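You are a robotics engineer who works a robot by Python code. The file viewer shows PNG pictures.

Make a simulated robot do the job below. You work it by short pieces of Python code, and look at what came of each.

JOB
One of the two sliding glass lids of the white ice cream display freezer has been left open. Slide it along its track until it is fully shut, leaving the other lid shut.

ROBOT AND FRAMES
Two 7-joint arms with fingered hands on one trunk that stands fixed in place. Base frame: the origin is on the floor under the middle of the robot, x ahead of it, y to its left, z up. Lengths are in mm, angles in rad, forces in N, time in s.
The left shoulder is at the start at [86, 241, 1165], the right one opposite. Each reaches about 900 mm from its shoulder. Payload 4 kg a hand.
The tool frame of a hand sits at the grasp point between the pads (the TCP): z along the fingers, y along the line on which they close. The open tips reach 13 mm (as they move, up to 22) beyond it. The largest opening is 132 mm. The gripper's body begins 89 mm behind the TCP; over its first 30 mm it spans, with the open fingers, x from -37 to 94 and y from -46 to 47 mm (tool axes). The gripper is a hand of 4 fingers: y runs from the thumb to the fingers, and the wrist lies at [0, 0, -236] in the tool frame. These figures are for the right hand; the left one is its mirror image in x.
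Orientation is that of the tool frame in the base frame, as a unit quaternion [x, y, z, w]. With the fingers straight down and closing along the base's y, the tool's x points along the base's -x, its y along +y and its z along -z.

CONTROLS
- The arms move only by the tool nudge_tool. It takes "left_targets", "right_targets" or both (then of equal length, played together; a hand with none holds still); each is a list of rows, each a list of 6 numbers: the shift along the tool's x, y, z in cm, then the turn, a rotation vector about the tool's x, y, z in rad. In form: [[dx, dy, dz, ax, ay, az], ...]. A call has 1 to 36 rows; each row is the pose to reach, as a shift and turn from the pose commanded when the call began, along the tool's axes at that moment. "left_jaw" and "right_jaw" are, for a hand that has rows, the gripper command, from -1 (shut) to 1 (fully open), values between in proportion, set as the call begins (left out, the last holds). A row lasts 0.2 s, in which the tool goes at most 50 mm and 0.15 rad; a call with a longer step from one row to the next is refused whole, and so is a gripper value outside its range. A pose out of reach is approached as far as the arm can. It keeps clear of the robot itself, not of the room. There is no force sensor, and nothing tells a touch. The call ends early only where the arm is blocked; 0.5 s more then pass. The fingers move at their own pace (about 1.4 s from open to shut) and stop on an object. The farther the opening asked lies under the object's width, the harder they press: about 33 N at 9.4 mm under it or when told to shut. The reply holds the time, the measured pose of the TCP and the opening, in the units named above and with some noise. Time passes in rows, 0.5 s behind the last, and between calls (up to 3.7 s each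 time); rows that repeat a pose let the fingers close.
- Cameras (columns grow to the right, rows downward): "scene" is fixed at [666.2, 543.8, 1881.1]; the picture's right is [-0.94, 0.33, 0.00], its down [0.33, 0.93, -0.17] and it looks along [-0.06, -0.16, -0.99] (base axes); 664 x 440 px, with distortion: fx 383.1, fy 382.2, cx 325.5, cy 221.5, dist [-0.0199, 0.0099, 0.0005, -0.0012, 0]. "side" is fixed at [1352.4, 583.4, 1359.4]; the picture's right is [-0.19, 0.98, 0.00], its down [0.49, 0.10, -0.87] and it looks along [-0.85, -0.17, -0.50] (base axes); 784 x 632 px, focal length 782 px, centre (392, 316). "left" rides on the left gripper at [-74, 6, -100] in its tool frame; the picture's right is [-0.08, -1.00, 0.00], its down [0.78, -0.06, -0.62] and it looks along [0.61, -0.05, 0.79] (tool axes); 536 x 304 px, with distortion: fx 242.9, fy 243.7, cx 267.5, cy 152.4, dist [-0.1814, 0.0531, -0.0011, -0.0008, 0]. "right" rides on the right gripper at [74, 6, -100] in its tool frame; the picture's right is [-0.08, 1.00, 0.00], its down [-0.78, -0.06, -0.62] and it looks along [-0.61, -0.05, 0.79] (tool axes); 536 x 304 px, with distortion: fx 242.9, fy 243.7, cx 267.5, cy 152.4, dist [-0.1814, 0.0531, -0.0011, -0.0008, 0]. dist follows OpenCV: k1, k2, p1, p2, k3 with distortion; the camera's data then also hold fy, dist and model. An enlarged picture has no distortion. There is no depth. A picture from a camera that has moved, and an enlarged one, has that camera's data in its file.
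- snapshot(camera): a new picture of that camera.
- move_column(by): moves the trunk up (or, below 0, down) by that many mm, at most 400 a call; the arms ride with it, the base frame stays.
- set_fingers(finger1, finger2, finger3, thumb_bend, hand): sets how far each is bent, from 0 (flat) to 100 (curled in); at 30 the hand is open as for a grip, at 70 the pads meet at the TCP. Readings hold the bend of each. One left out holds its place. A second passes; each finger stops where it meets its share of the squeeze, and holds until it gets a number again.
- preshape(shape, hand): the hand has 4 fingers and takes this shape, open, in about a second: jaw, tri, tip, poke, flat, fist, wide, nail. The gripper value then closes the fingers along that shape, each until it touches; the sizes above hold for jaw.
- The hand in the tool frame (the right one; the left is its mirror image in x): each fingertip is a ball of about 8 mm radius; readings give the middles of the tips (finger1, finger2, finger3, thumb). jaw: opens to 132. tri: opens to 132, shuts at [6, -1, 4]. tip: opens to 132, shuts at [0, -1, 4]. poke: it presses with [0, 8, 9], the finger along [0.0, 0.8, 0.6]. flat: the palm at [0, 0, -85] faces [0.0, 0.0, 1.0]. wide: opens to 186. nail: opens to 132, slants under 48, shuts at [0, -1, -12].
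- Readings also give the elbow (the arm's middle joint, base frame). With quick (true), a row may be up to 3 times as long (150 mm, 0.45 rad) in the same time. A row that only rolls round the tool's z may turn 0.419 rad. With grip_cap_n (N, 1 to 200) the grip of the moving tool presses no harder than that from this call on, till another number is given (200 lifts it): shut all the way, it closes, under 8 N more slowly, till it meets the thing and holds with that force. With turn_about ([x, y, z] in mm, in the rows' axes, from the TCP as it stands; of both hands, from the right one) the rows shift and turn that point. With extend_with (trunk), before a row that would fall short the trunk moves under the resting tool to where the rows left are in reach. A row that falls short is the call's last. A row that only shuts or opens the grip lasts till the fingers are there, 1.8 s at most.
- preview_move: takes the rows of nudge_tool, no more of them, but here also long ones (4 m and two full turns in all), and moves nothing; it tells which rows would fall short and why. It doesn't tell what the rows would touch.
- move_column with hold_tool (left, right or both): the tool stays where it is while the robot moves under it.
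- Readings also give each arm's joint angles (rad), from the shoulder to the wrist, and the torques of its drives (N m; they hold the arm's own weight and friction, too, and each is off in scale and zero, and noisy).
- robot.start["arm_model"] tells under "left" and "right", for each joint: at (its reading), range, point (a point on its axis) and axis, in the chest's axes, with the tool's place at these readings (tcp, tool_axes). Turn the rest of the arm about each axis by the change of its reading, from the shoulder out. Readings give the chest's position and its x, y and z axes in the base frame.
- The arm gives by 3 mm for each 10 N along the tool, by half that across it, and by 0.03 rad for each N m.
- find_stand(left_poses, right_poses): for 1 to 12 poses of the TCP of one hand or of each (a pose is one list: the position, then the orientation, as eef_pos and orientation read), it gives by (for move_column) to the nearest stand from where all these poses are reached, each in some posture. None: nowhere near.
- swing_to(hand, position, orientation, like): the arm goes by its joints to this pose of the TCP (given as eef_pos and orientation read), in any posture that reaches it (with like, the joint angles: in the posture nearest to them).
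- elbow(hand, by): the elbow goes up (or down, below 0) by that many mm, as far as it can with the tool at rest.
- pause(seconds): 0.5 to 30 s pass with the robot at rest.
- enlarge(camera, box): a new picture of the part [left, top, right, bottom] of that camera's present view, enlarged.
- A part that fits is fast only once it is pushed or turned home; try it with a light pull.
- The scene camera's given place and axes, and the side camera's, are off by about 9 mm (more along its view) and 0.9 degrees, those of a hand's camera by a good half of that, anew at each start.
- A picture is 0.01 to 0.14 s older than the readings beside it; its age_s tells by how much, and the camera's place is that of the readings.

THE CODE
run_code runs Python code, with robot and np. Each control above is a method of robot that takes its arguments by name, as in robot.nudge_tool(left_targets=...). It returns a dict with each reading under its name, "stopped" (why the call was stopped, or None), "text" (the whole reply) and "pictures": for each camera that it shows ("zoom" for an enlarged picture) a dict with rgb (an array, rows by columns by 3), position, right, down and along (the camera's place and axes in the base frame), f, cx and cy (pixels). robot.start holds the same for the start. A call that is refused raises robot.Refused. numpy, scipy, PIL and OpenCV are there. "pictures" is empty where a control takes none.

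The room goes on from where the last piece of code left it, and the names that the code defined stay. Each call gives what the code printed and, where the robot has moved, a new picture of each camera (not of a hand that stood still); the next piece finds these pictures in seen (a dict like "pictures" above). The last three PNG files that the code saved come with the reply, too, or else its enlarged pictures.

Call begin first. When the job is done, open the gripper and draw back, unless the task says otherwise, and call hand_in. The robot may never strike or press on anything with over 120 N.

Request:
begin()

```text
The code runs in /workdir/runs/start0.
clock: 0.0
left_eef_pos: [307.1, 404.5, 1047.4]
left_orientation: [0.0, 1.0, 0.001, -0.001]
left_width: 131.8
left_shape: jaw
left_bend: [30.0, 30.0, 30.0, 30.0]
left_fingertips: [[-22.9, 73.8, 5.3], [-0.1, 74.5, 4.3], [23.6, 74.4, 5.1], [-0.4, -76.2, 3.9]]
left_joint angles: [2.955, -0.272, -0.878, 2.391, 0.585, -0.833, 0.321]
left_joint torques: [6.17, -2.45, -2.54, -4.68, -0.08, 0.16, -0.07]
left_elbow: [210.7, 169.8, 1478.1]
right_eef_pos: [502.0, 20.6, 1061.2]
right_orientation: [0.001, 1.0, 0.0, 0.0]
right_width: 131.8
right_shape: jaw
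right_bend: [30.0, 30.0, 30.0, 30.0]
right_fingertips: [[22.7, 73.6, 5.2], [-0.2, 74.2, 5.5], [-23.3, 74.1, 4.8], [1.0, -75.3, 4.2]]
right_joint angles: [2.627, -0.054, 0.77, 1.574, -0.459, -1.082, -0.665]
right_joint torques: [14.8, 3.73, 3.46, -4.66, 0.08, 0.08, -0.23]
right_elbow: [312.0, -199.0, 1424.1]
trunk travel left (down, up): [-179.0, 172.0]
chest position: [66.2, -0.1, 1167.5]
chest axes: [[0.9904, 0.0, -0.1384], [0.0, 1.0, 0.0], [0.1384, 0.0, 0.9904]]
at 0 s; pictures: scene, right, left, side
```

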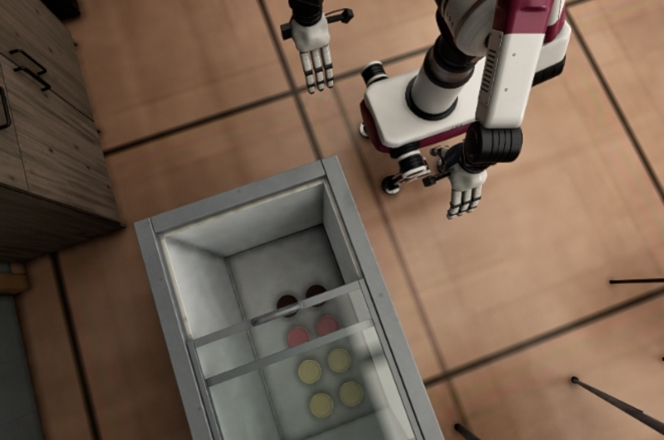

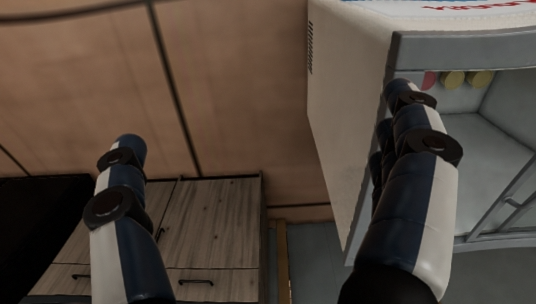

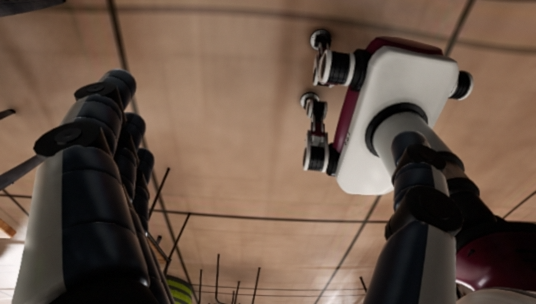

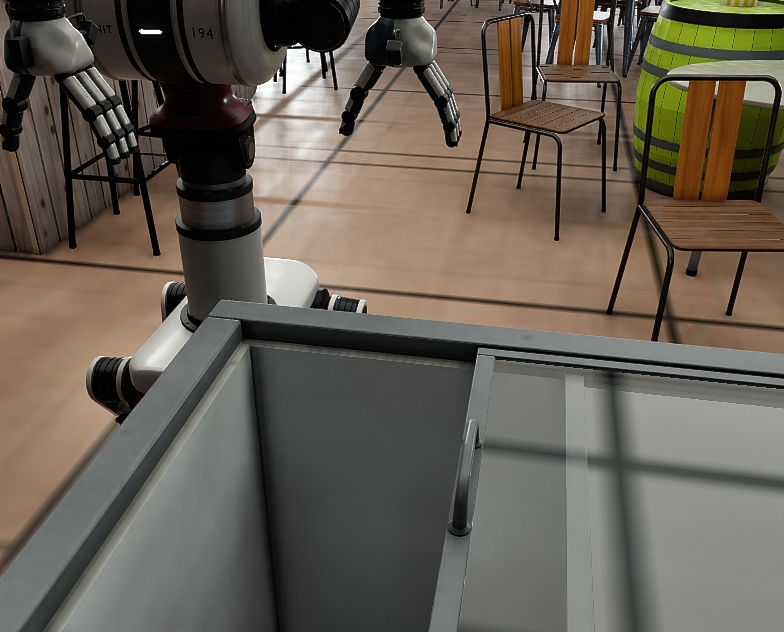

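```python
from PIL import Image
print(robot.start.keys())
print(robot.start['arm_model'])
for k,p in robot.start['pictures'].items():
    print(k,{a:b for a,b in p.items() if a!='rgb'})
z1=robot.enlarge(camera='scene',box=[120,140,460,440])
z2=robot.enlarge(camera='side',box=[380,320,640,632])
z3=robot.enlarge(camera='scene',box=[230,260,390,370])
for z in (z1,z2,z3):
    print({a:b for a,b in z['pictures']['zoom'].items() if a!='rgb'}, z['pictures']['zoom']['rgb'].shape)
```

```text
dict_keys(['stopped', 'text', 'clock', 'left_eef_pos', 'left_orientation', 'left_width', 'left_shape', 'left_bend', 'left_fingertips', 'left_joint angles', 'left_joint torques', 'left_elbow', 'right_eef_pos', 'right_orientation', 'right_width', 'right_shape', 'right_bend', 'right_fingertips', 'right_joint angles', 'right_joint torques', 'right_elbow', 'trunk travel left (down, up)', 'chest position', 'chest axes', 'pictures', 'arm_model'])
{'left': {'at': [2.95554, -0.2721, -0.87825, 2.39023, 0.58451, -0.83322, 0.32079], 'range': [[-1.15192, 2.96706], [-0.40143, 2.56563], [-2.56563, 2.56563], [0.03491, 2.51327], [-2.86234, 2.86234], [-2.00713, 2.00713], [-3.00197, 3.00197]], 'point': [[20.0, 170.2, 0.0], [20.0, 241.2, 0.0], [38.4, 213.5, 97.5], [101.4, 171.5, 327.5], [152.8, 253.6, 284.8], [222.6, 404.9, 148.3], [230.3, 404.9, 93.8]], 'axis': [[0.0, -1.0, 0.0], [-0.9827, 0.0, 0.185], [-0.1782, 0.2688, -0.9466], [-0.7245, 0.6151, 0.3111], [-0.3242, -0.7024, 0.6336], [0.9399, -0.3153, 0.1314], [-0.1385, -0.0001, 0.9904]], 'slides': [False, False, False, False, False, False, False], 'tcp': [255.4, 404.9, -85.8], 'tool_axes': [[-0.9904, -0.0001, -0.1385], [-0.0001, 1.0, 0.0001], [0.1385, 0.0001, -0.9904]]}, 'right': {'at': [2.62742, -0.0548, 0.76934, 1.57429, -0.45937, -1.0821, -0.66567], 'range':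 [[-1.15192, 2.96706], [-0.40143, 2.56563], [-2.56563, 2.56563], [0.03491, 2.51327], [-2.86234, 2.86234], [-2.00713, 2.00713], [-3.00197, 3.00197]], 'point': [[20.0, -170.2, 0.0], [20.0, -241.2, 0.0], [70.6, -235.6, 89.5], [207.0, -201.3, 286.6], [283.3, -129.1, 273.6], [413.7, 20.5, 189.7], [421.3, 20.5, 135.2]], 'axis': [[0.0, -1.0, 0.0], [0.8707, 0.0, -0.4918], [0.491, 0.0547, 0.8694], [-0.6251, 0.7173, 0.3079], [0.6051, 0.6945, -0.3894], [0.7789, -0.6176, 0.1089], [0.1384, 0.0001, -0.9904]], 'slides': [False, False, False, False, False, False, False], 'tcp': [446.4, 20.5, -44.4], 'tool_axes': [[-0.9904, -0.0001, -0.1384], [-0.0001, 1.0, 0.0001], [0.1384, 0.0001, -0.9904]]}}
scene {'position': array([ 666.2,  543.8, 1881.1]), 'right': array([-0.9428,  0.3332,  0.    ]), 'down': array([ 0.3284,  0.9292, -0.1698]), 'along': array([-0.0566, -0.1601, -0.9855]), 'f': 383.1, 'cx': 325.5, 'cy': 221.5, 'fy': 382.2, 'dist': array([-0.0199,  0.0099,  0.0005, -0.0012,  0.    ]), 'model': 'radial', 'age_s': 0.077}
right {'position': array([ 428.2,   25.5, 1161.5]), 'right': array([ 7.890e-02,  9.969e-01, -2.000e-04]), 'down': array([ 0.7857, -0.0621,  0.6155]), 'along': array([ 0.6135, -0.0488, -0.7882]), 'f': 242.9, 'cx': 267.5, 'cy': 152.4, 'fy': 243.7, 'dist': array([-0.1814,  0.0531, -0.0011, -0.0008,  0.    ]), 'model': 'radial', 'age_s': 0.037}
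left {'position': array([ 381.9,  410.9, 1146.9]), 'right': array([ 7.850e-02, -9.969e-01, -2.000e-04]), 'down': array([-0.7856, -0.062 ,  0.6156]), 'along': array([-0.6136, -0.0481, -0.7881]), 'f': 242.9, 'cx': 267.5, 'cy': 152.4, 'fy': 243.7, 'dist': array([-0.1814,  0.0531, -0.0011, -0.0008,  0.    ]), 'model': 'radial', 'age_s': 0.034}
side {'position': array([1352.4,  583.4, 1359.4]), 'right': array([-0.1914,  0.9815,  0.    ]), 'down': array([ 0.4911,  0.0958, -0.8658]), 'along': array([-0.8498, -0.1657, -0.5004]), 'f': 781.6, 'cx': 392.0, 'cy': 316.0, 'age_s': 0.081}
{'position': array([ 666.2,  543.8, 1881.1]), 'right': array([-0.9428,  0.3332,  0.    ]), 'down': array([ 0.3284,  0.9292, -0.1698]), 'along': array([-0.0566, -0.1601, -0.9855]), 'f': 557.6, 'cx': 383.5, 'cy': 119.4, 'age_s': 0.077} (441, 664, 3)
{'position': array([1352.4,  583.4, 1359.4]), 'right': array([-0.1914,  0.9815,  0.    ]), 'down': array([ 0.4911,  0.0958, -0.8658]), 'along': array([-0.8498, -0.1657, -0.5004]), 'f': 1583.2, 'cx': 153.0, 'cy': -8.1, 'age_s': 0.081} (632, 784, 3)
{'position': array([ 666.2,  543.8, 1881.1]), 'right': array([-0.9428,  0.3332,  0.    ]), 'down': array([ 0.3284,  0.9292, -0.1698]), 'along': array([-0.0566, -0.1601, -0.9855]), 'f': 1524.6, 'cx': 393.3, 'cy': -153.7, 'age_s': 0.077} (441, 664, 3)
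at 0 s; pictures: 002_zoom.png, 003_zoom.png, 004_zoom.png
```

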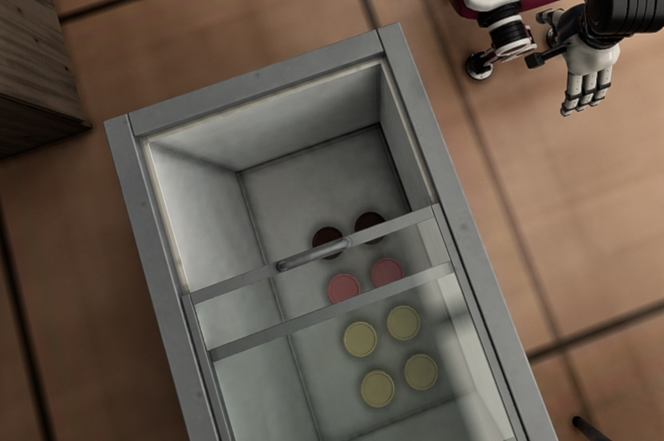

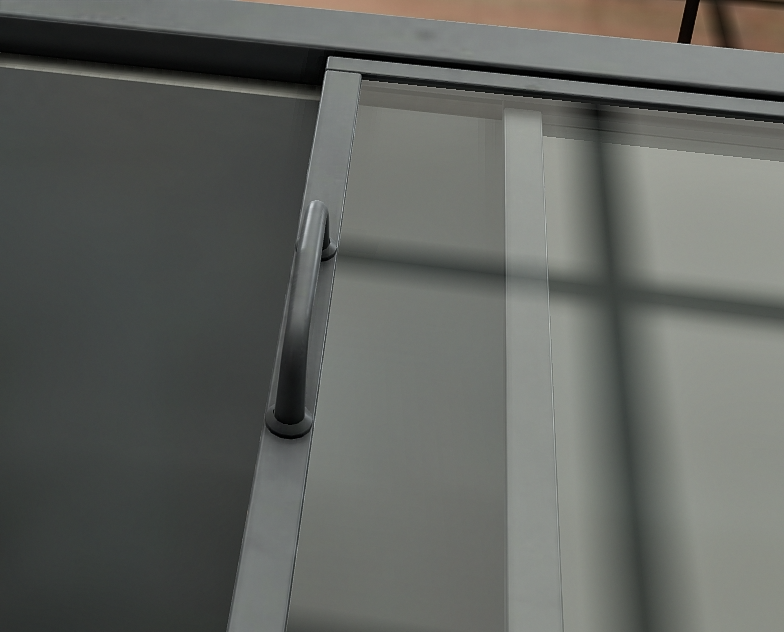

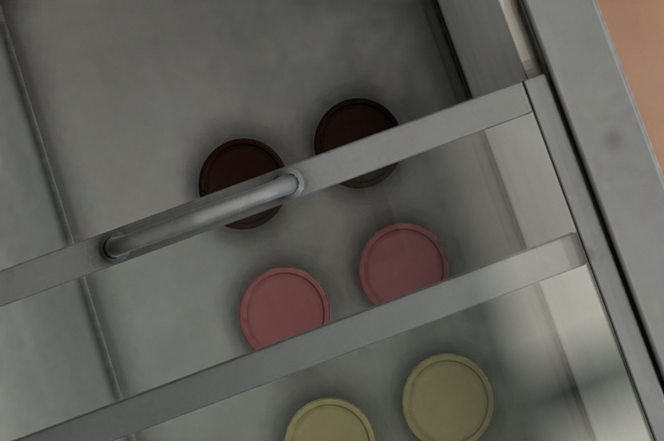

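```python
import cv2
from scipy.spatial.transform import Rotation as R
np.set_printoptions(precision=3,suppress=True)
def ray(p,u,v):
    fx=p['f'];fy=p.get('fy',fx)
    if 'dist' in p:
        K=np.array([[fx,0,p['cx']],[0,fy,p['cy']],[0,0,1.]])
        x,y=cv2.undistortPointsIter(np.array([[[u,v]]],float),K,np.array(p['dist']),None,None,(3,100,1e-9))[0,0]
    else: x,y=(u-p['cx'])/fx,(v-p['cy'])/fy
    d=np.array(p['right'])*x+np.array(p['down'])*y+np.array(p['along'])
    return np.array(p['position']),d/np.linalg.norm(d)
def tri(*rs):
    A=np.zeros((3,3));b=np.zeros(3)
    for o,d in rs:
        M=np.eye(3)-np.outer(d,d);A+=M;b+=M@o
    X=np.linalg.solve(A,b)
    return X,np.array([np.linalg.norm(np.cross(X-o,d)) for o,d in rs])
def atz(r,z):
    o,d=r;return o+d*(z-o[2])/d[2]
def proj(p,X):
    d=np.array(X)-p['position'];c=np.array([d@p['right'],d@p['down'],d@p['along']])
    K=np.array([[p['f'],0,p['cx']],[0,p.get('fy',p['f']),p['cy']],[0,0,1.]])
    return cv2.projectPoints(c[None],np.zeros(3),np.zeros(3),K,np.array(p.get('dist',np.zeros(5))))[0][0,0]
P=robot.start['pictures']
Z1,Z2,Z3=[z['pictures']['zoom'] for z in (z1,z2,z3)]
print('foot near',tri(ray(Z3,292,183),ray(Z2,318,250)))
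print('foot far',tri(ray(Z3,115,247),ray(Z2,289,424)))
print('lid corner',tri(ray(Z3,544,75),ray(Z2,329,57)))
print('rim outer corner',tri(ray(Z1,399,22),ray(P['side'],219,300)),tri(ray(Z1,399,22),ray(P['side'],219,300),ray(P['right'],394,31)))
print('rim inner corner',tri(ray(Z1,385,53),ray(P['side'],241,320)))
for z in (800,810,820,830,850):
    print(z,[atz(ray(Z1,*q),z) for q in [(399,22),(104,122),(385,53),(135,136),(557,440),(186,440)]])
```

```text
foot near (array([744.842, 556.626, 866.582]), array([9.979, 9.979]))
foot far (array([865.09 , 556.679, 869.988]), array([10.016, 10.016]))
lid corner (array([565.939, 545.435, 864.686]), array([10.681, 10.681]))
rim outer corner (array([519.829, 201.686, 866.884]), array([9.752, 9.752])) (array([502.028, 189.6  , 845.513]), array([18.29 , 13.155, 11.29 ]))
rim inner corner (array([565.69 , 250.078, 868.521]), array([10.631, 10.631]))
800 [array([507.659, 189.615, 800.   ]), array([1123.849,  189.986,  800.   ]), array([556.17 , 241.567, 800.   ]), array([1073.672,  237.189,  800.   ]), array([ 505.363, 1020.738,  800.   ]), array([1131.482,  799.459,  800.   ])]
810 [array([509.126, 192.891, 810.   ]), array([1119.616,  193.259,  810.   ]), array([557.187, 244.362, 810.   ]), array([1069.903,  240.025,  810.   ]), array([ 506.851, 1016.327,  810.   ]), array([1127.178,  797.094,  810.   ])]
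820 [array([510.592, 196.167, 820.   ]), array([1115.383,  196.532,  820.   ]), array([558.205, 247.158, 820.   ]), array([1066.134,  242.862,  820.   ]), array([ 508.339, 1011.915,  820.   ]), array([1122.874,  794.729,  820.   ])]
830 [array([512.059, 199.443, 830.   ]), array([1111.149,  199.804,  830.   ]), array([559.223, 249.954, 830.   ]), array([1062.365,  245.698,  830.   ]), array([ 509.826, 1007.504,  830.   ]), array([1118.57 ,  792.364,  830.   ])]
850 [array([514.992, 205.996, 850.   ]), array([1102.683,  206.35 ,  850.   ]), array([561.258, 255.545, 850.   ]), array([1054.826,  251.37 ,  850.   ]), array([512.802, 998.68 , 850.   ]), array([1109.963,  787.635,  850.   ])]
at 0 s; pictures: none, as the robot has not moved
```

```python
def ori(t,yaw=0):
    # fingers tilted forward by t (deg) from straight down
    t=np.radians(t)
    z=np.array([np.sin(t),0,-np.cos(t)]);y=np.array([0,1.,0]);x=np.cross(y,z)
    return R.from_euler('z',yaw,degrees=True)*R.from_matrix(np.c_[x,y,z])
for t in (0,15,30,40,50):
    q=list(ori(t).as_quat())
    poses=[[795,y,z]+q for y in (560,400,250) for z in (905,1000)]
    try:
        r=robot.find_stand(left_poses=poses)
        print(t,r['text'] if isinstance(r,dict) else r)
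    except Exception as e: print(t,e)
z4=robot.enlarge(camera='side',box=[420,400,540,550])
z5=robot.enlarge(camera='side',box=[180,280,520,420])
```

```text
0 by: None
15 by: None
30 by: -100.0
40 by: -100.0
50 by: -100.0
at 0 s; pictures: scene, side, 010_zoom.png, 011_zoom.png
```

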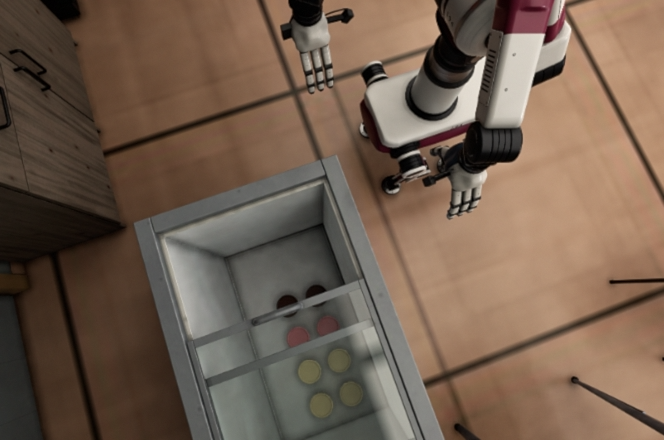

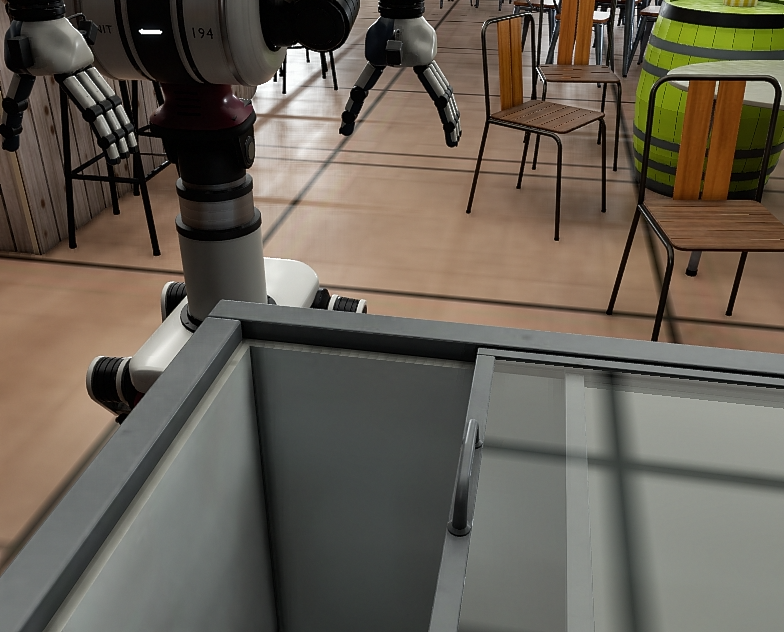

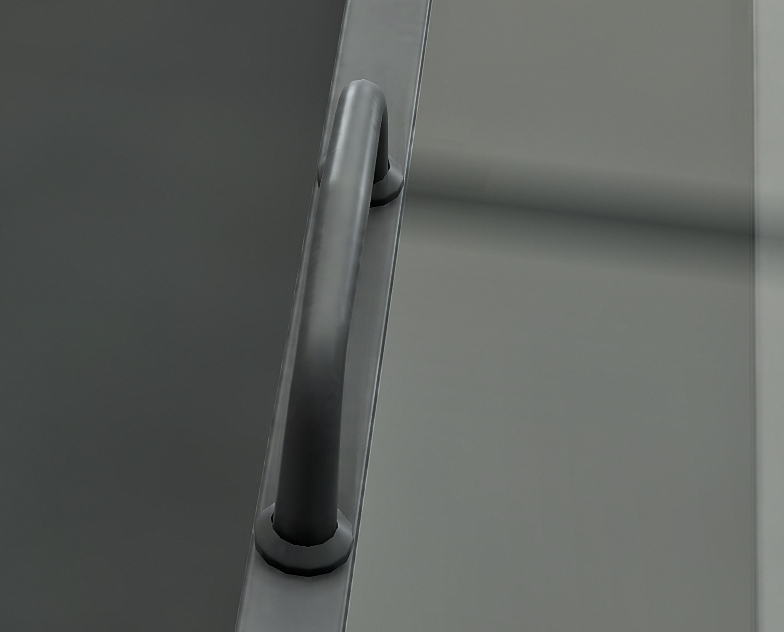

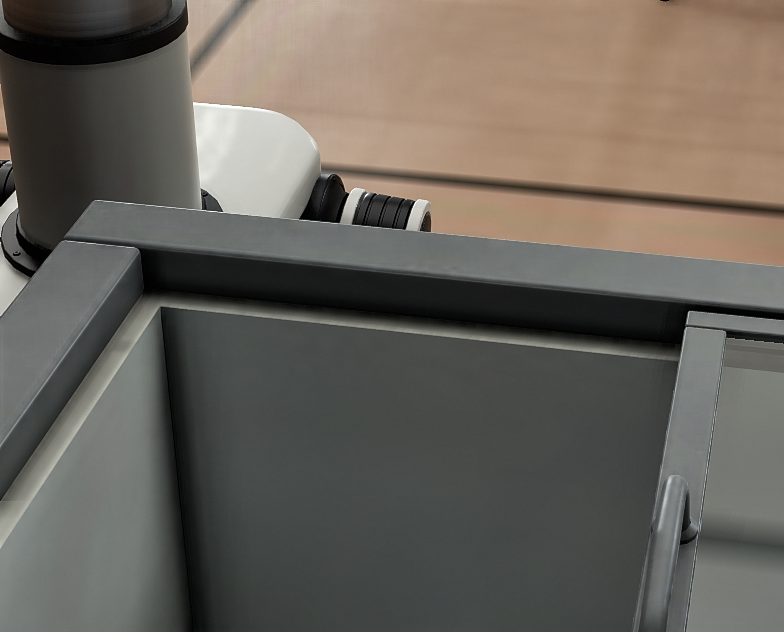

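```python
r=robot.move_column(by=-100)
print(r['text'])
def rows_to(cur_p,cur_R,pts,step=30,astep=0.1):
    rows=[];p0=np.array(cur_p,float);R0=cur_R
    for p1,R1 in pts:
        p1=np.array(p1,float)
        rv=(R0.inv()*R1).as_rotvec()
        n=max(1,int(np.ceil(max(np.linalg.norm(p1-p0)/step,np.linalg.norm(rv)/astep))))
        for i in range(1,n+1):
            p=p0+(p1-p0)*i/n;Ri=R0*R.from_rotvec(rv*i/n)
            rows.append([float(v) for v in list(cur_R.inv().apply(p-cur_p)/10)+list((cur_R.inv()*Ri).as_rotvec())])
        p0,R0=p1,R1
    return rows
cp=np.array(r['left_eef_pos']);cR=R.from_quat(r['left_orientation'])
rows=rows_to(cp,cR,[([440,450,1030],ori(20)),([760,556,1010],ori(35)),([795,556,905],ori(35)),([795,250,905],ori(35))],step=40)
print(len(rows))
print(robot.preview_move(left_targets=rows)['text'])
```

```text
clock: 1.8
left_eef_pos: [331.6, 405.0, 896.4]
left_orientation: [0.0, 0.993, 0.002, -0.121]
left_width: 131.8
left_shape: jaw
left_bend: [30.0, 30.0, 30.0, 30.0]
left_fingertips: [[-22.9, 73.8, 5.3], [-0.1, 74.5, 4.3], [23.6, 74.4, 5.1], [-0.4, -76.2, 3.9]]
left_joint angles: [2.962, -0.307, -0.93, 2.414, 0.635, -0.855, 0.243]
left_joint torques: [7.48, -1.77, -3.34, -3.76, -0.17, 0.13, -0.02]
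left_elbow: [358.9, 161.4, 1329.0]
right_eef_pos: [499.8, 21.0, 963.6]
right_orientation: [0.001, 1.0, 0.002, 0.003]
right_width: 131.8
right_shape: jaw
right_bend: [30.0, 30.0, 30.0, 30.0]
right_fingertips: [[22.7, 73.6, 5.2], [-0.2, 74.2, 5.5], [-23.3, 74.1, 4.8], [1.0, -75.3, 4.2]]
right_joint angles: [2.969, 0.049, 0.923, 1.813, -0.574, -1.047, -0.442]
right_joint torques: [11.87, 3.39, 3.5, -4.62, -0.02, 0.18, -0.22]
right_elbow: [364.6, -233.7, 1335.2]
trunk travel left (down, up): [-79.0, 272.0]
chest position: [133.4, 0.2, 1069.0]
chest axes: [[0.9133, -0.0001, -0.4073], [0.0, 1.0, -0.0002], [0.4073, 0.0002, 0.9133]]
the left hand was carried 23.0 mm aside
26
left hand would fall short: row 1, 2, 3, 4, 5, 6, 7, 8, 9, 10, 11 (row 1: the arm would meet the robot's body; short by 27.0 mm and 0.087 rad; another posture of the arm reaches the last pose; with extend_with the robot looks for a place from which the rows are in reach)
left fingertips at the last pose, as now bent (base frame): [[817.0, 324.0, 906.0], [798.0, 324.0, 893.0], [779.0, 324.0, 880.0], [798.0, 174.0, 895.0]]
at 2 s; pictures: scene, right, left, side
```

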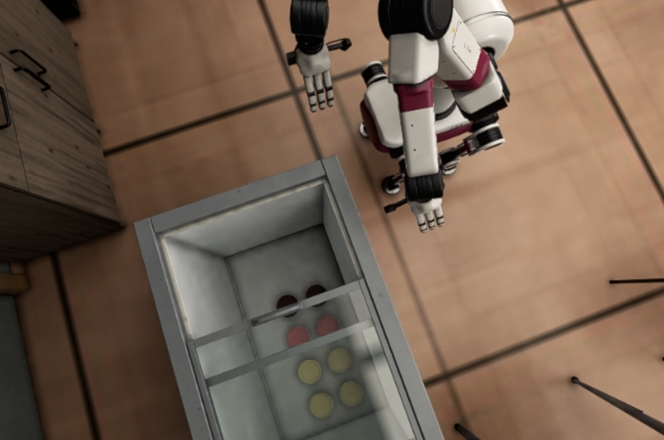

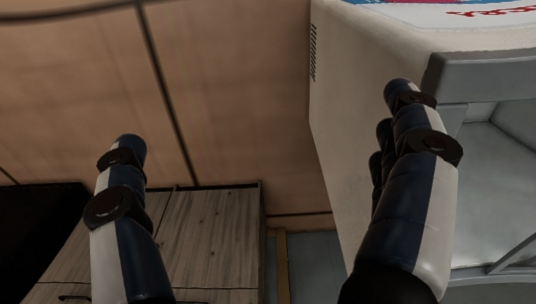

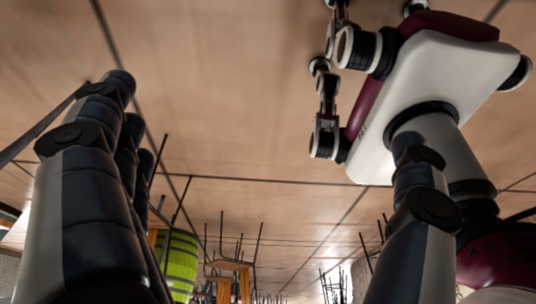

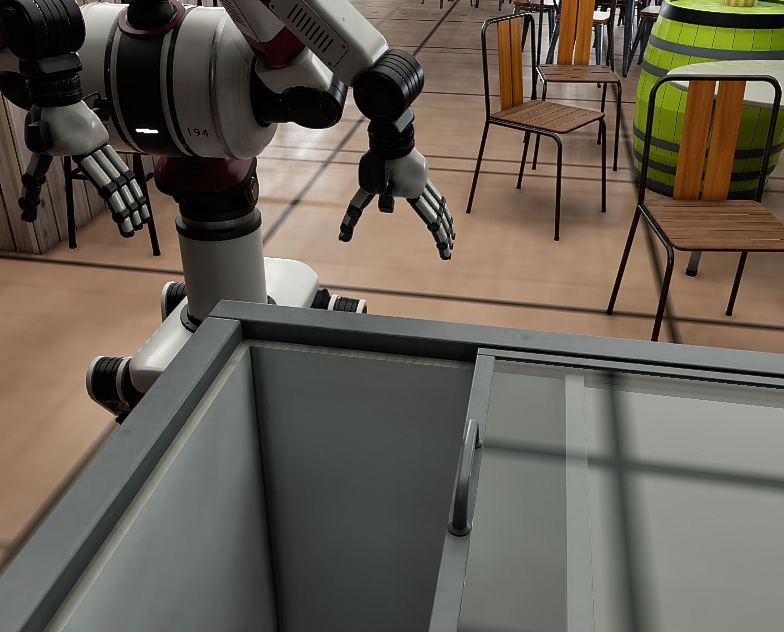

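```python
for name,pts in {
 'a':[([400,480,930],ori(-10)),([520,520,1000],ori(15)),([740,556,1010],ori(35))],
 'b':[([420,405,920],ori(-10)),([520,480,980],ori(10)),([740,556,1010],ori(35))],
 'c':[([330,520,920],ori(-14)),([450,580,1000],ori(10)),([740,556,1010],ori(35))],
 'd':[([440,480,930],ori(20)),([560,520,1000],ori(35)),([740,556,1010],ori(35))],
 'e':[([450,560,980],ori(10)),([740,556,1010],ori(35))],
}.items():
    rows=rows_to(cp,cR,pts,step=40)
    print(name,len(rows),robot.preview_move(left_targets=rows)['text'])
```

```text
a 14 every row is in reach
left fingertips at the last pose, as now bent (base frame): [[763.0, 631.0, 1011.0], [744.0, 631.0, 998.0], [725.0, 630.0, 985.0], [744.0, 481.0, 999.0]]
b 13 left hand would fall short: row 1, 2, 3, 4 (row 1: the arm would meet the robot's body; short by 23.0 mm and 0.017 rad; another posture of the arm reaches the last pose; with extend_with the robot looks for a place from which the rows are in reach)
left fingertips at the last pose, as now bent (base frame): [[763.0, 631.0, 1011.0], [744.0, 631.0, 998.0], [725.0, 630.0, 985.0], [744.0, 481.0, 999.0]]
c 16 every row is in reach
left fingertips at the last pose, as now bent (base frame): [[763.0, 631.0, 1011.0], [744.0, 631.0, 998.0], [725.0, 630.0, 985.0], [744.0, 481.0, 999.0]]
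d 15 every row is in reach
left fingertips at the last pose, as now bent (base frame): [[763.0, 631.0, 1011.0], [744.0, 631.0, 998.0], [725.0, 630.0, 985.0], [744.0, 481.0, 999.0]]
e 14 every row is in reach
left fingertips at the last pose, as now bent (base frame): [[763.0, 631.0, 1011.0], [744.0, 631.0, 998.0], [725.0, 630.0, 985.0], [744.0, 481.0, 999.0]]
at 2 s; pictures: scene, side
```

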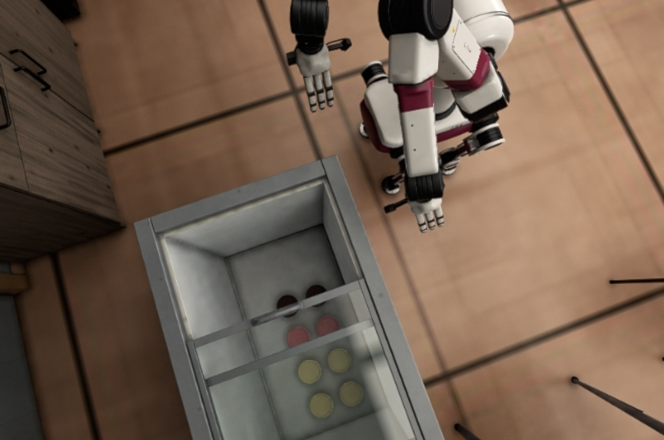

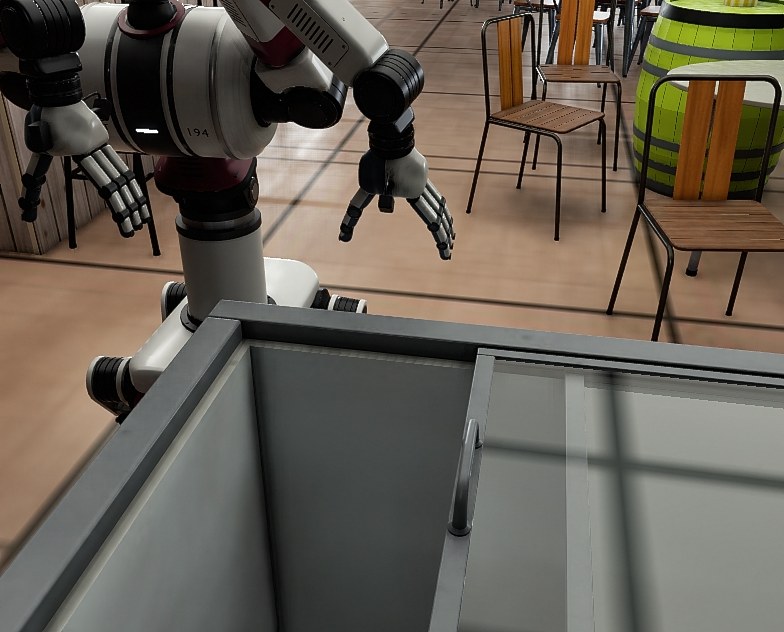

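```python
last=r
def cur():
    return np.array(last['left_eef_pos']),R.from_quat(last['left_orientation'])
def show(r):
    print('stopped',r['stopped'])
    for k in ('clock','left_eef_pos','left_orientation','left_width','left_bend','left_joint angles','left_joint torques','left_elbow','chest position','right_eef_pos'): print(' ',k,r.get(k))
def go(pts,step=30,astep=0.1,**kw):
    global last
    cp,cR=cur()
    rows=rows_to(cp,cR,pts,step,astep)
    last=robot.nudge_tool(left_targets=rows,**kw)
    show(last);return last
h1=go([([450,560,980],ori(10)),([700,556,1020],ori(30))],step=30)
print(h1['text'])
H1=robot.enlarge(camera='left',box=[150,0,390,200])['pictures']['zoom']
```

```text
stopped None
  clock 5.7
  left_eef_pos [702.9, 556.0, 1011.1]
  left_orientation [-0.003, 0.967, -0.004, 0.253]
  left_width 131.8
  left_bend [30.0, 30.0, 30.0, 30.0]
  left_joint angles [2.576, 0.016, -1.215, 1.321, 1.396, -1.253, 0.284]
  left_joint torques [14.92, -5.77, -5.49, -4.39, 0.4, 0.34, -0.11]
  left_elbow [441.7, 274.4, 1245.2]
  chest position [134.0, -0.7, 1070.5]
  right_eef_pos [502.1, 21.3, 961.5]
clock: 5.7
left_eef_pos: [702.9, 556.0, 1011.1]
left_orientation: [-0.003, 0.967, -0.004, 0.253]
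left_width: 131.8
left_shape: jaw
left_bend: [30.0, 30.0, 30.0, 30.0]
left_fingertips: [[-22.9, 73.8, 5.3], [-0.1, 74.5, 4.3], [23.6, 74.4, 5.1], [-0.4, -76.2, 3.9]]
left_joint angles: [2.576, 0.016, -1.215, 1.321, 1.396, -1.253, 0.284]
left_joint torques: [14.92, -5.77, -5.49, -4.39, 0.4, 0.34, -0.11]
left_elbow: [441.7, 274.4, 1245.2]
right_eef_pos: [502.1, 21.3, 961.5]
right_orientation: [0.0, 1.0, 0.001, 0.0]
right_width: 131.8
right_shape: jaw
right_bend: [30.0, 30.0, 30.0, 30.0]
right_fingertips: [[22.7, 73.6, 5.2], [-0.2, 74.2, 5.5], [-23.3, 74.1, 4.8], [1.0, -75.3, 4.2]]
right_joint angles: [2.943, 0.047, 0.923, 1.808, -0.586, -1.047, -0.44]
right_joint torques: [12.48, 3.1, 4.0, -4.22, 0.02, 0.15, -0.21]
right_elbow: [362.5, -232.7, 1332.9]
left joints allow a turn about the tool's z of: [3.491, -2.618]
trunk travel left (down, up): [-79.0, 272.0]
chest position: [134.0, -0.7, 1070.5]
chest axes: [[0.9159, 0.0, -0.4015], [0.0, 1.0, 0.0], [0.4015, 0.0, 0.9159]]
at 6 s; pictures: scene, right, left, side, 023_zoom.png
```

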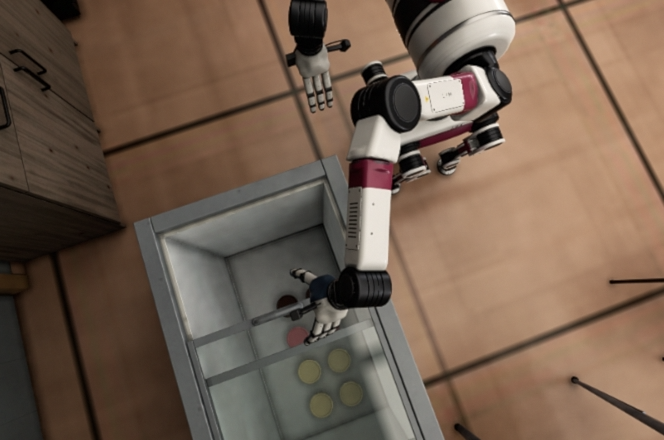

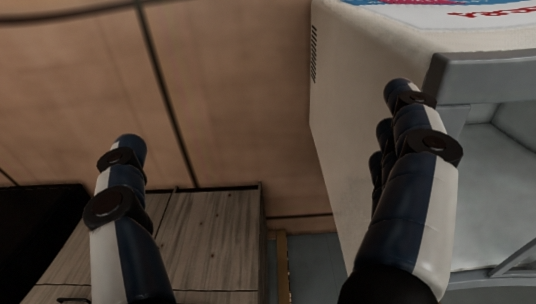

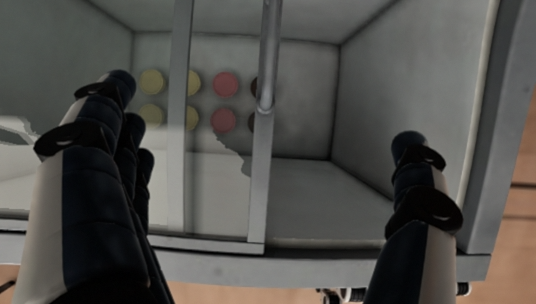

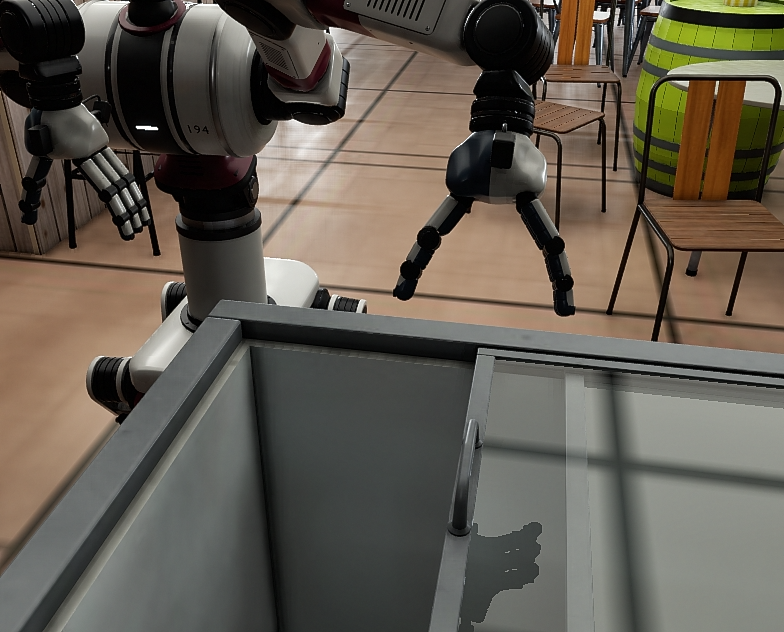

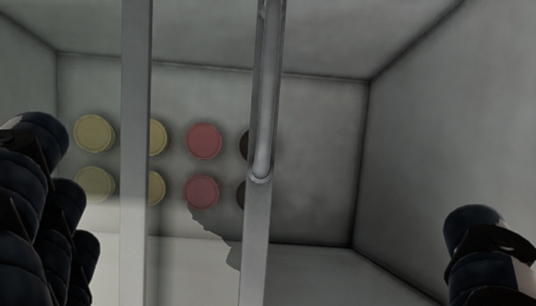

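```python
L1=seen['left']
h2=go([([770,430,1000],ori(35))],step=30)
L2=h2['pictures']['left']
H2=robot.enlarge(camera='left',box=[60,0,300,170])['pictures']['zoom']
for p in (L1,L2,H1,H2): print({a:b for a,b in p.items() if a!='rgb'})
Image.fromarray(L1['rgb']).resize((1608,912),Image.BICUBIC).save('L1.png')
Image.fromarray(L2['rgb']).resize((1608,912),Image.BICUBIC).save('L2.png')
Image.fromarray(H2['rgb']).resize((1072,608),Image.BICUBIC).save('H2.png')
```

```text
stopped None
  clock 7.8
  left_eef_pos [767.9, 430.9, 1003.2]
  left_orientation [0.002, 0.953, 0.003, 0.302]
  left_width 131.8
  left_bend [30.0, 30.0, 30.0, 30.0]
  left_joint angles [2.613, -0.264, -1.094, 1.478, 1.525, -1.093, 0.365]
  left_joint torques [15.71, -2.51, -6.56, -4.42, 0.34, 0.33, -0.08]
  left_elbow [440.0, 179.0, 1241.0]
  chest position [139.7, -0.3, 1064.9]
  right_eef_pos [502.5, 21.4, 961.6]
Traceback (most recent call last):
  File "code7", line 4, in <module>
    L2=h2['pictures']['left']
       ~~~~~~~~~~~~~~^^^^^^^^
KeyError: 'left'
at 8 s; pictures: scene, left, side
```

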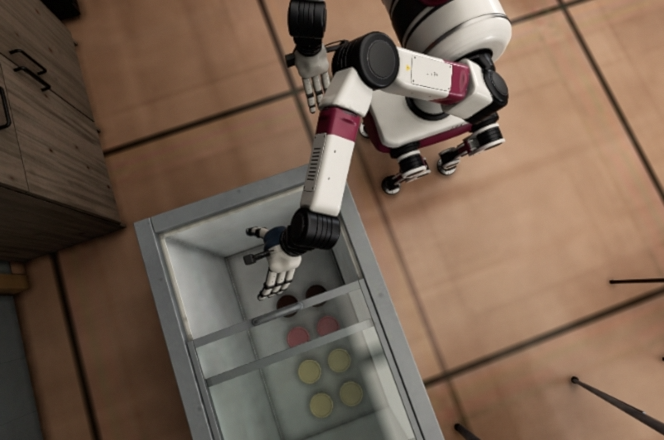

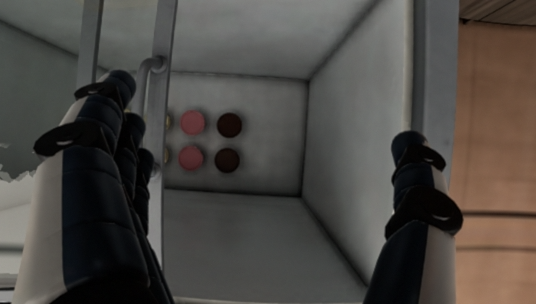

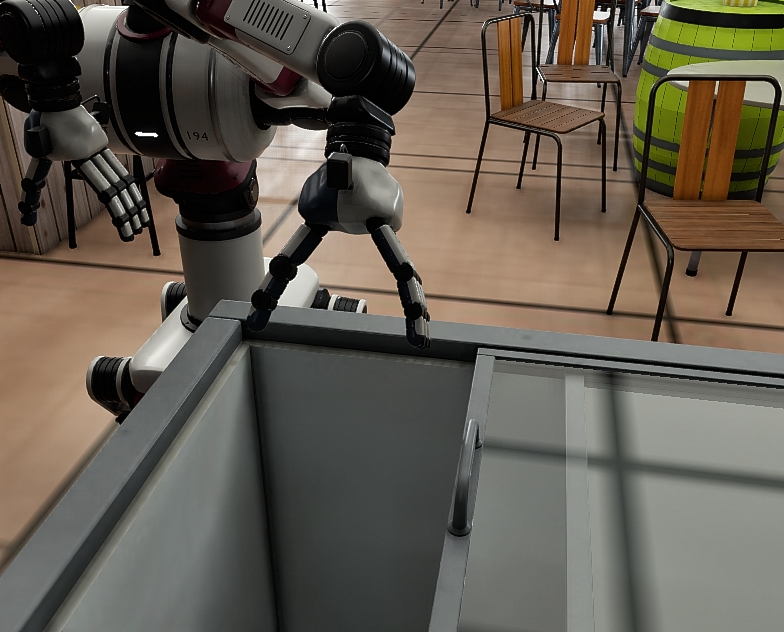

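```python
L2=seen['left']
go([([775,480,990],ori(35))],step=30)
robot.pause(seconds=0.5)
L3=robot.snapshot(camera='left')['pictures']['left']
H3=robot.enlarge(camera='left',box=[120,20,360,200])['pictures']['zoom']
go([([765,620,990],ori(35))],step=30)
robot.pause(seconds=0.5)
L4=robot.snapshot(camera='left')['pictures']['left']
H4=robot.enlarge(camera='left',box=[200,20,440,200])['pictures']['zoom']
for p in (L1,L2,L3,L4,H3,H4): print({a:b for a,b in p.items() if a!='rgb'})
Image.fromarray(H3['rgb']).resize((1072,608),Image.BICUBIC).save('H3.png')
Image.fromarray(H4['rgb']).resize((1072,608),Image.BICUBIC).save('H4.png')
```

```text
stopped None
  clock 9.3
  left_eef_pos [775.7, 479.0, 987.1]
  left_orientation [0.0, 0.954, 0.0, 0.3]
  left_width 131.8
  left_bend [30.0, 30.0, 30.0, 30.0]
  left_joint angles [2.541, -0.131, -1.11, 1.349, 1.527, -1.101, 0.349]
  left_joint torques [15.82, -2.82, -6.06, -4.59, 0.39, 0.42, -0.08]
  left_elbow [456.1, 224.1, 1228.8]
  chest position [136.5, 0.3, 1068.0]
  right_eef_pos [502.5, 21.4, 961.5]
stopped None
  clock 12.1
  left_eef_pos [764.9, 619.9, 993.9]
  left_orientation [0.0, 0.954, 0.0, 0.3]
  left_width 131.8
  left_bend [30.0, 30.0, 30.0, 30.0]
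  left_joint angles [2.459, 0.26, -1.176, 0.909, 1.459, -1.206, 0.394]
  left_joint torques [15.9, -6.33, -4.58, -4.6, 0.36, 0.4, -0.07]
  left_elbow [449.0, 354.8, 1195.4]
  chest position [135.9, 0.1, 1069.0]
  right_eef_pos [502.4, 21.2, 961.6]
{'position': array([ 717.7,  563.1, 1133.2]), 'right': array([ 0.072, -0.996,  0.045]), 'down': array([-0.986, -0.064,  0.153]), 'along': array([-0.15 , -0.056, -0.987]), 'f': 242.9, 'cx': 267.5, 'cy': 152.4, 'fy': 243.7, 'dist': array([-0.181,  0.053, -0.001, -0.001,  0.   ]), 'model': 'radial', 'age_s': 0.048}
{'position': array([ 770.9,  437.5, 1127.5]), 'right': array([ 0.062, -0.997,  0.038]), 'down': array([-0.997, -0.06 ,  0.053]), 'along': array([-0.051, -0.041, -0.998]), 'f': 242.9, 'cx': 267.5, 'cy': 152.4, 'fy': 243.7, 'dist': array([-0.181,  0.053, -0.001, -0.001,  0.   ]), 'model': 'radial', 'age_s': 0.026}
{'position': array([ 779.7,  486.4, 1112.4]), 'right': array([ 0.065, -0.997,  0.047]), 'down': array([-0.996, -0.062,  0.057]), 'along': array([-0.054, -0.05 , -0.997]), 'f': 242.9, 'cx': 267.5, 'cy': 152.4, 'fy': 243.7, 'dist': array([-0.181,  0.053, -0.001, -0.001,  0.   ]), 'model': 'radial', 'age_s': 0.032}
{'position': array([ 766.6,  625.9, 1117.8]), 'right': array([ 0.063, -0.997,  0.046]), 'down': array([-0.997, -0.06 ,  0.056]), 'along': array([-0.053, -0.05 , -0.997]), 'f': 242.9, 'cx': 267.5, 'cy': 152.4, 'fy': 243.7, 'dist': array([-0.181,  0.053, -0.001, -0.001,  0.   ]), 'model': 'radial', 'age_s': 0.025}
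{'position': array([ 779.7,  486.4, 1112.4]), 'right': array([ 0.065, -0.997,  0.047]), 'down': array([-0.996, -0.062,  0.057]), 'along': array([-0.054, -0.05 , -0.997]), 'f': 372.3, 'cx': 318.1, 'cy': 227.5, 'age_s': 0.032}
{'position': array([ 766.6,  625.9, 1117.8]), 'right': array([ 0.063, -0.997,  0.046]), 'down': array([-0.997, -0.06 ,  0.056]), 'along': array([-0.053, -0.05 , -0.997]), 'f': 363.5, 'cx': 172.9, 'cy': 227.1, 'age_s': 0.025}
at 13 s; pictures: scene, left, side, H3.png, H4.png
```

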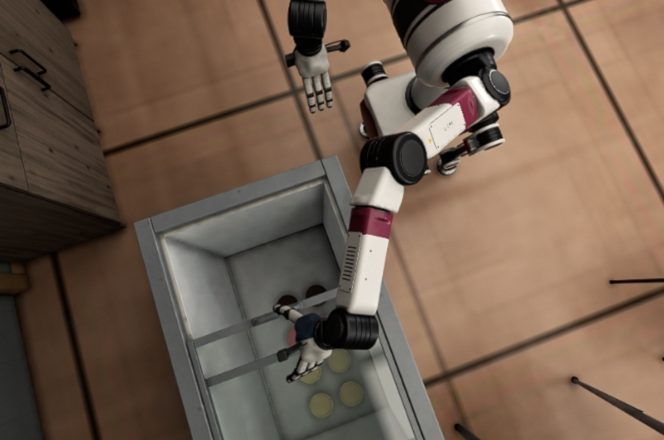

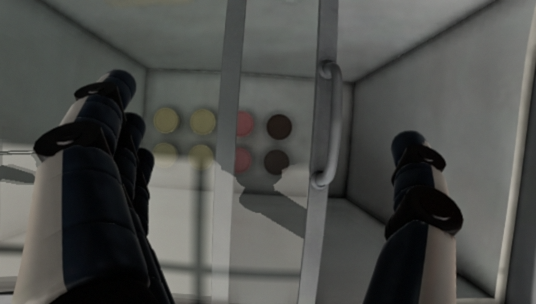

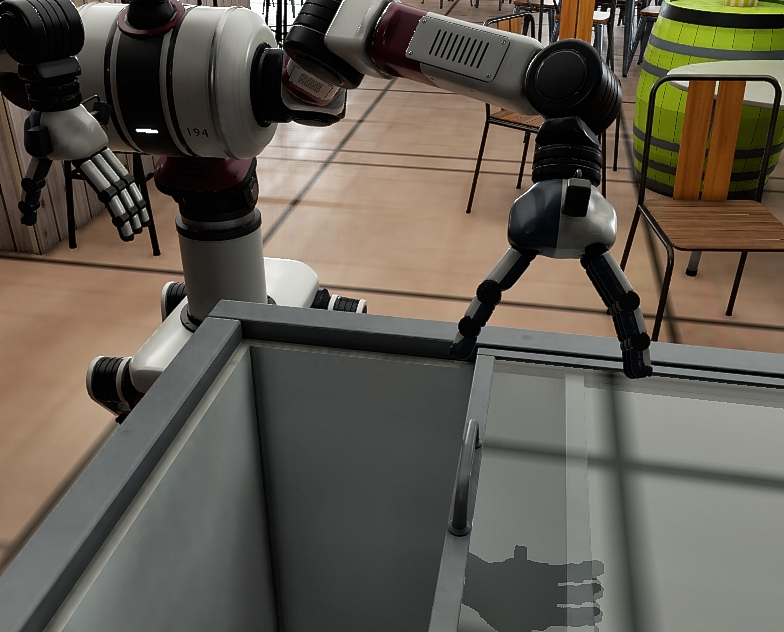

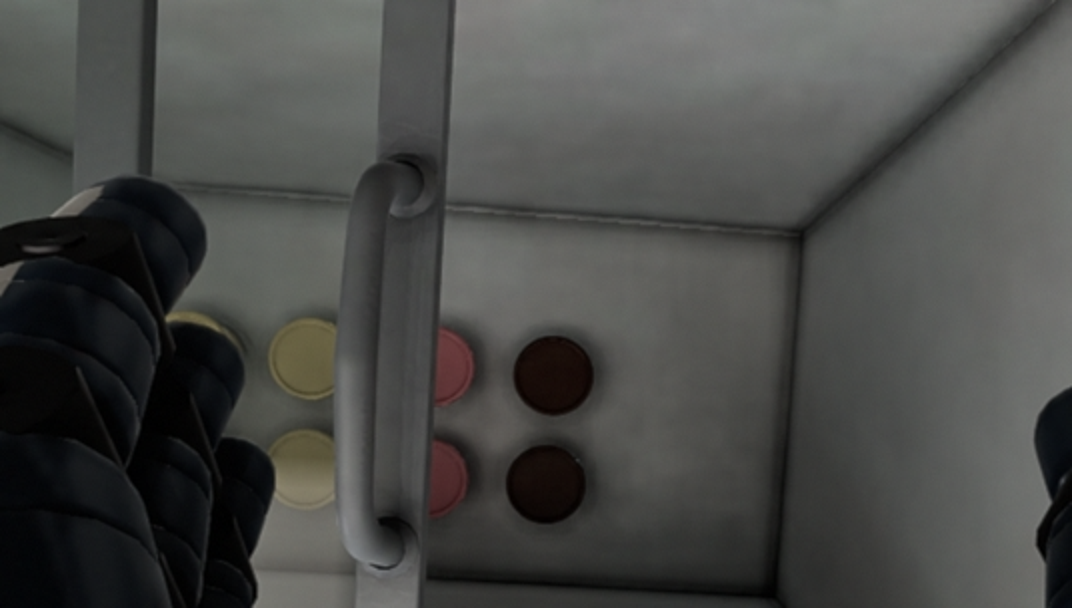

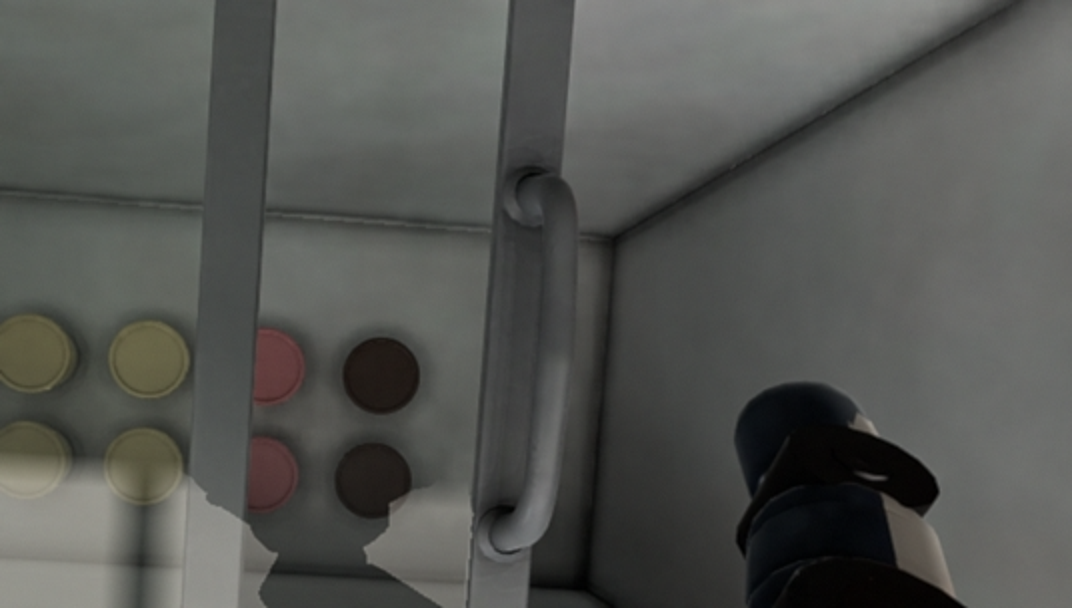

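```python
h=lambda p,u,v:ray(p,(u-.5)/2,(v-.5)/2)
print('far foot',tri(h(H3,408,185),h(H4,531,197)))
print('near foot',tri(h(H3,388,544),h(H4,505,533)))
print('bar mid',tri(h(H3,357,365),h(H4,553,368)))
print('lid edge (-y) mid',tri(h(H3,435,365),h(H4,549,365)))
for z in (855,860,865,870):
    print(z,'lid corner',atz(ray(L1,264,253),z),'rim in',atz(ray(L1,455,258),z),atz(ray(L2,424,60),z),atz(ray(L2,459,60),z))
Image.fromarray(L1['rgb']).resize((1608,912),Image.BICUBIC).save('L1.png')
Image.fromarray(L2['rgb']).resize((1608,912),Image.BICUBIC).save('L2.png')
```

```text
far foot (array([848.543, 553.948, 861.113]), array([1.147, 1.147]))
near foot (array([729.911, 554.744, 862.353]), array([1.461, 1.461]))
bar mid (array([786.689, 554.729, 901.325]), array([1.787, 1.787]))
lid edge (-y) mid (array([790.641, 542.653, 860.023]), array([1.279, 1.279]))
855 lid corner [545.267 542.483 855.   ] rim in [532.041 250.49  855.   ] [884.126 237.09  855.   ] [891.926 183.652 855.   ]
860 lid corner [548.366 542.853 860.   ] rim in [535.378 256.108 860.   ] [882.048 240.768 860.   ] [889.705 188.31  860.   ]
865 lid corner [551.465 543.224 865.   ] rim in [538.715 261.727 865.   ] [879.971 244.445 865.   ] [887.484 192.968 865.   ]
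870 lid corner [554.564 543.594 870.   ] rim in [542.052 267.345 870.   ] [877.893 248.122 870.   ] [885.264 197.626 870.   ]
at 13 s; pictures: L1.png, L2.png
```

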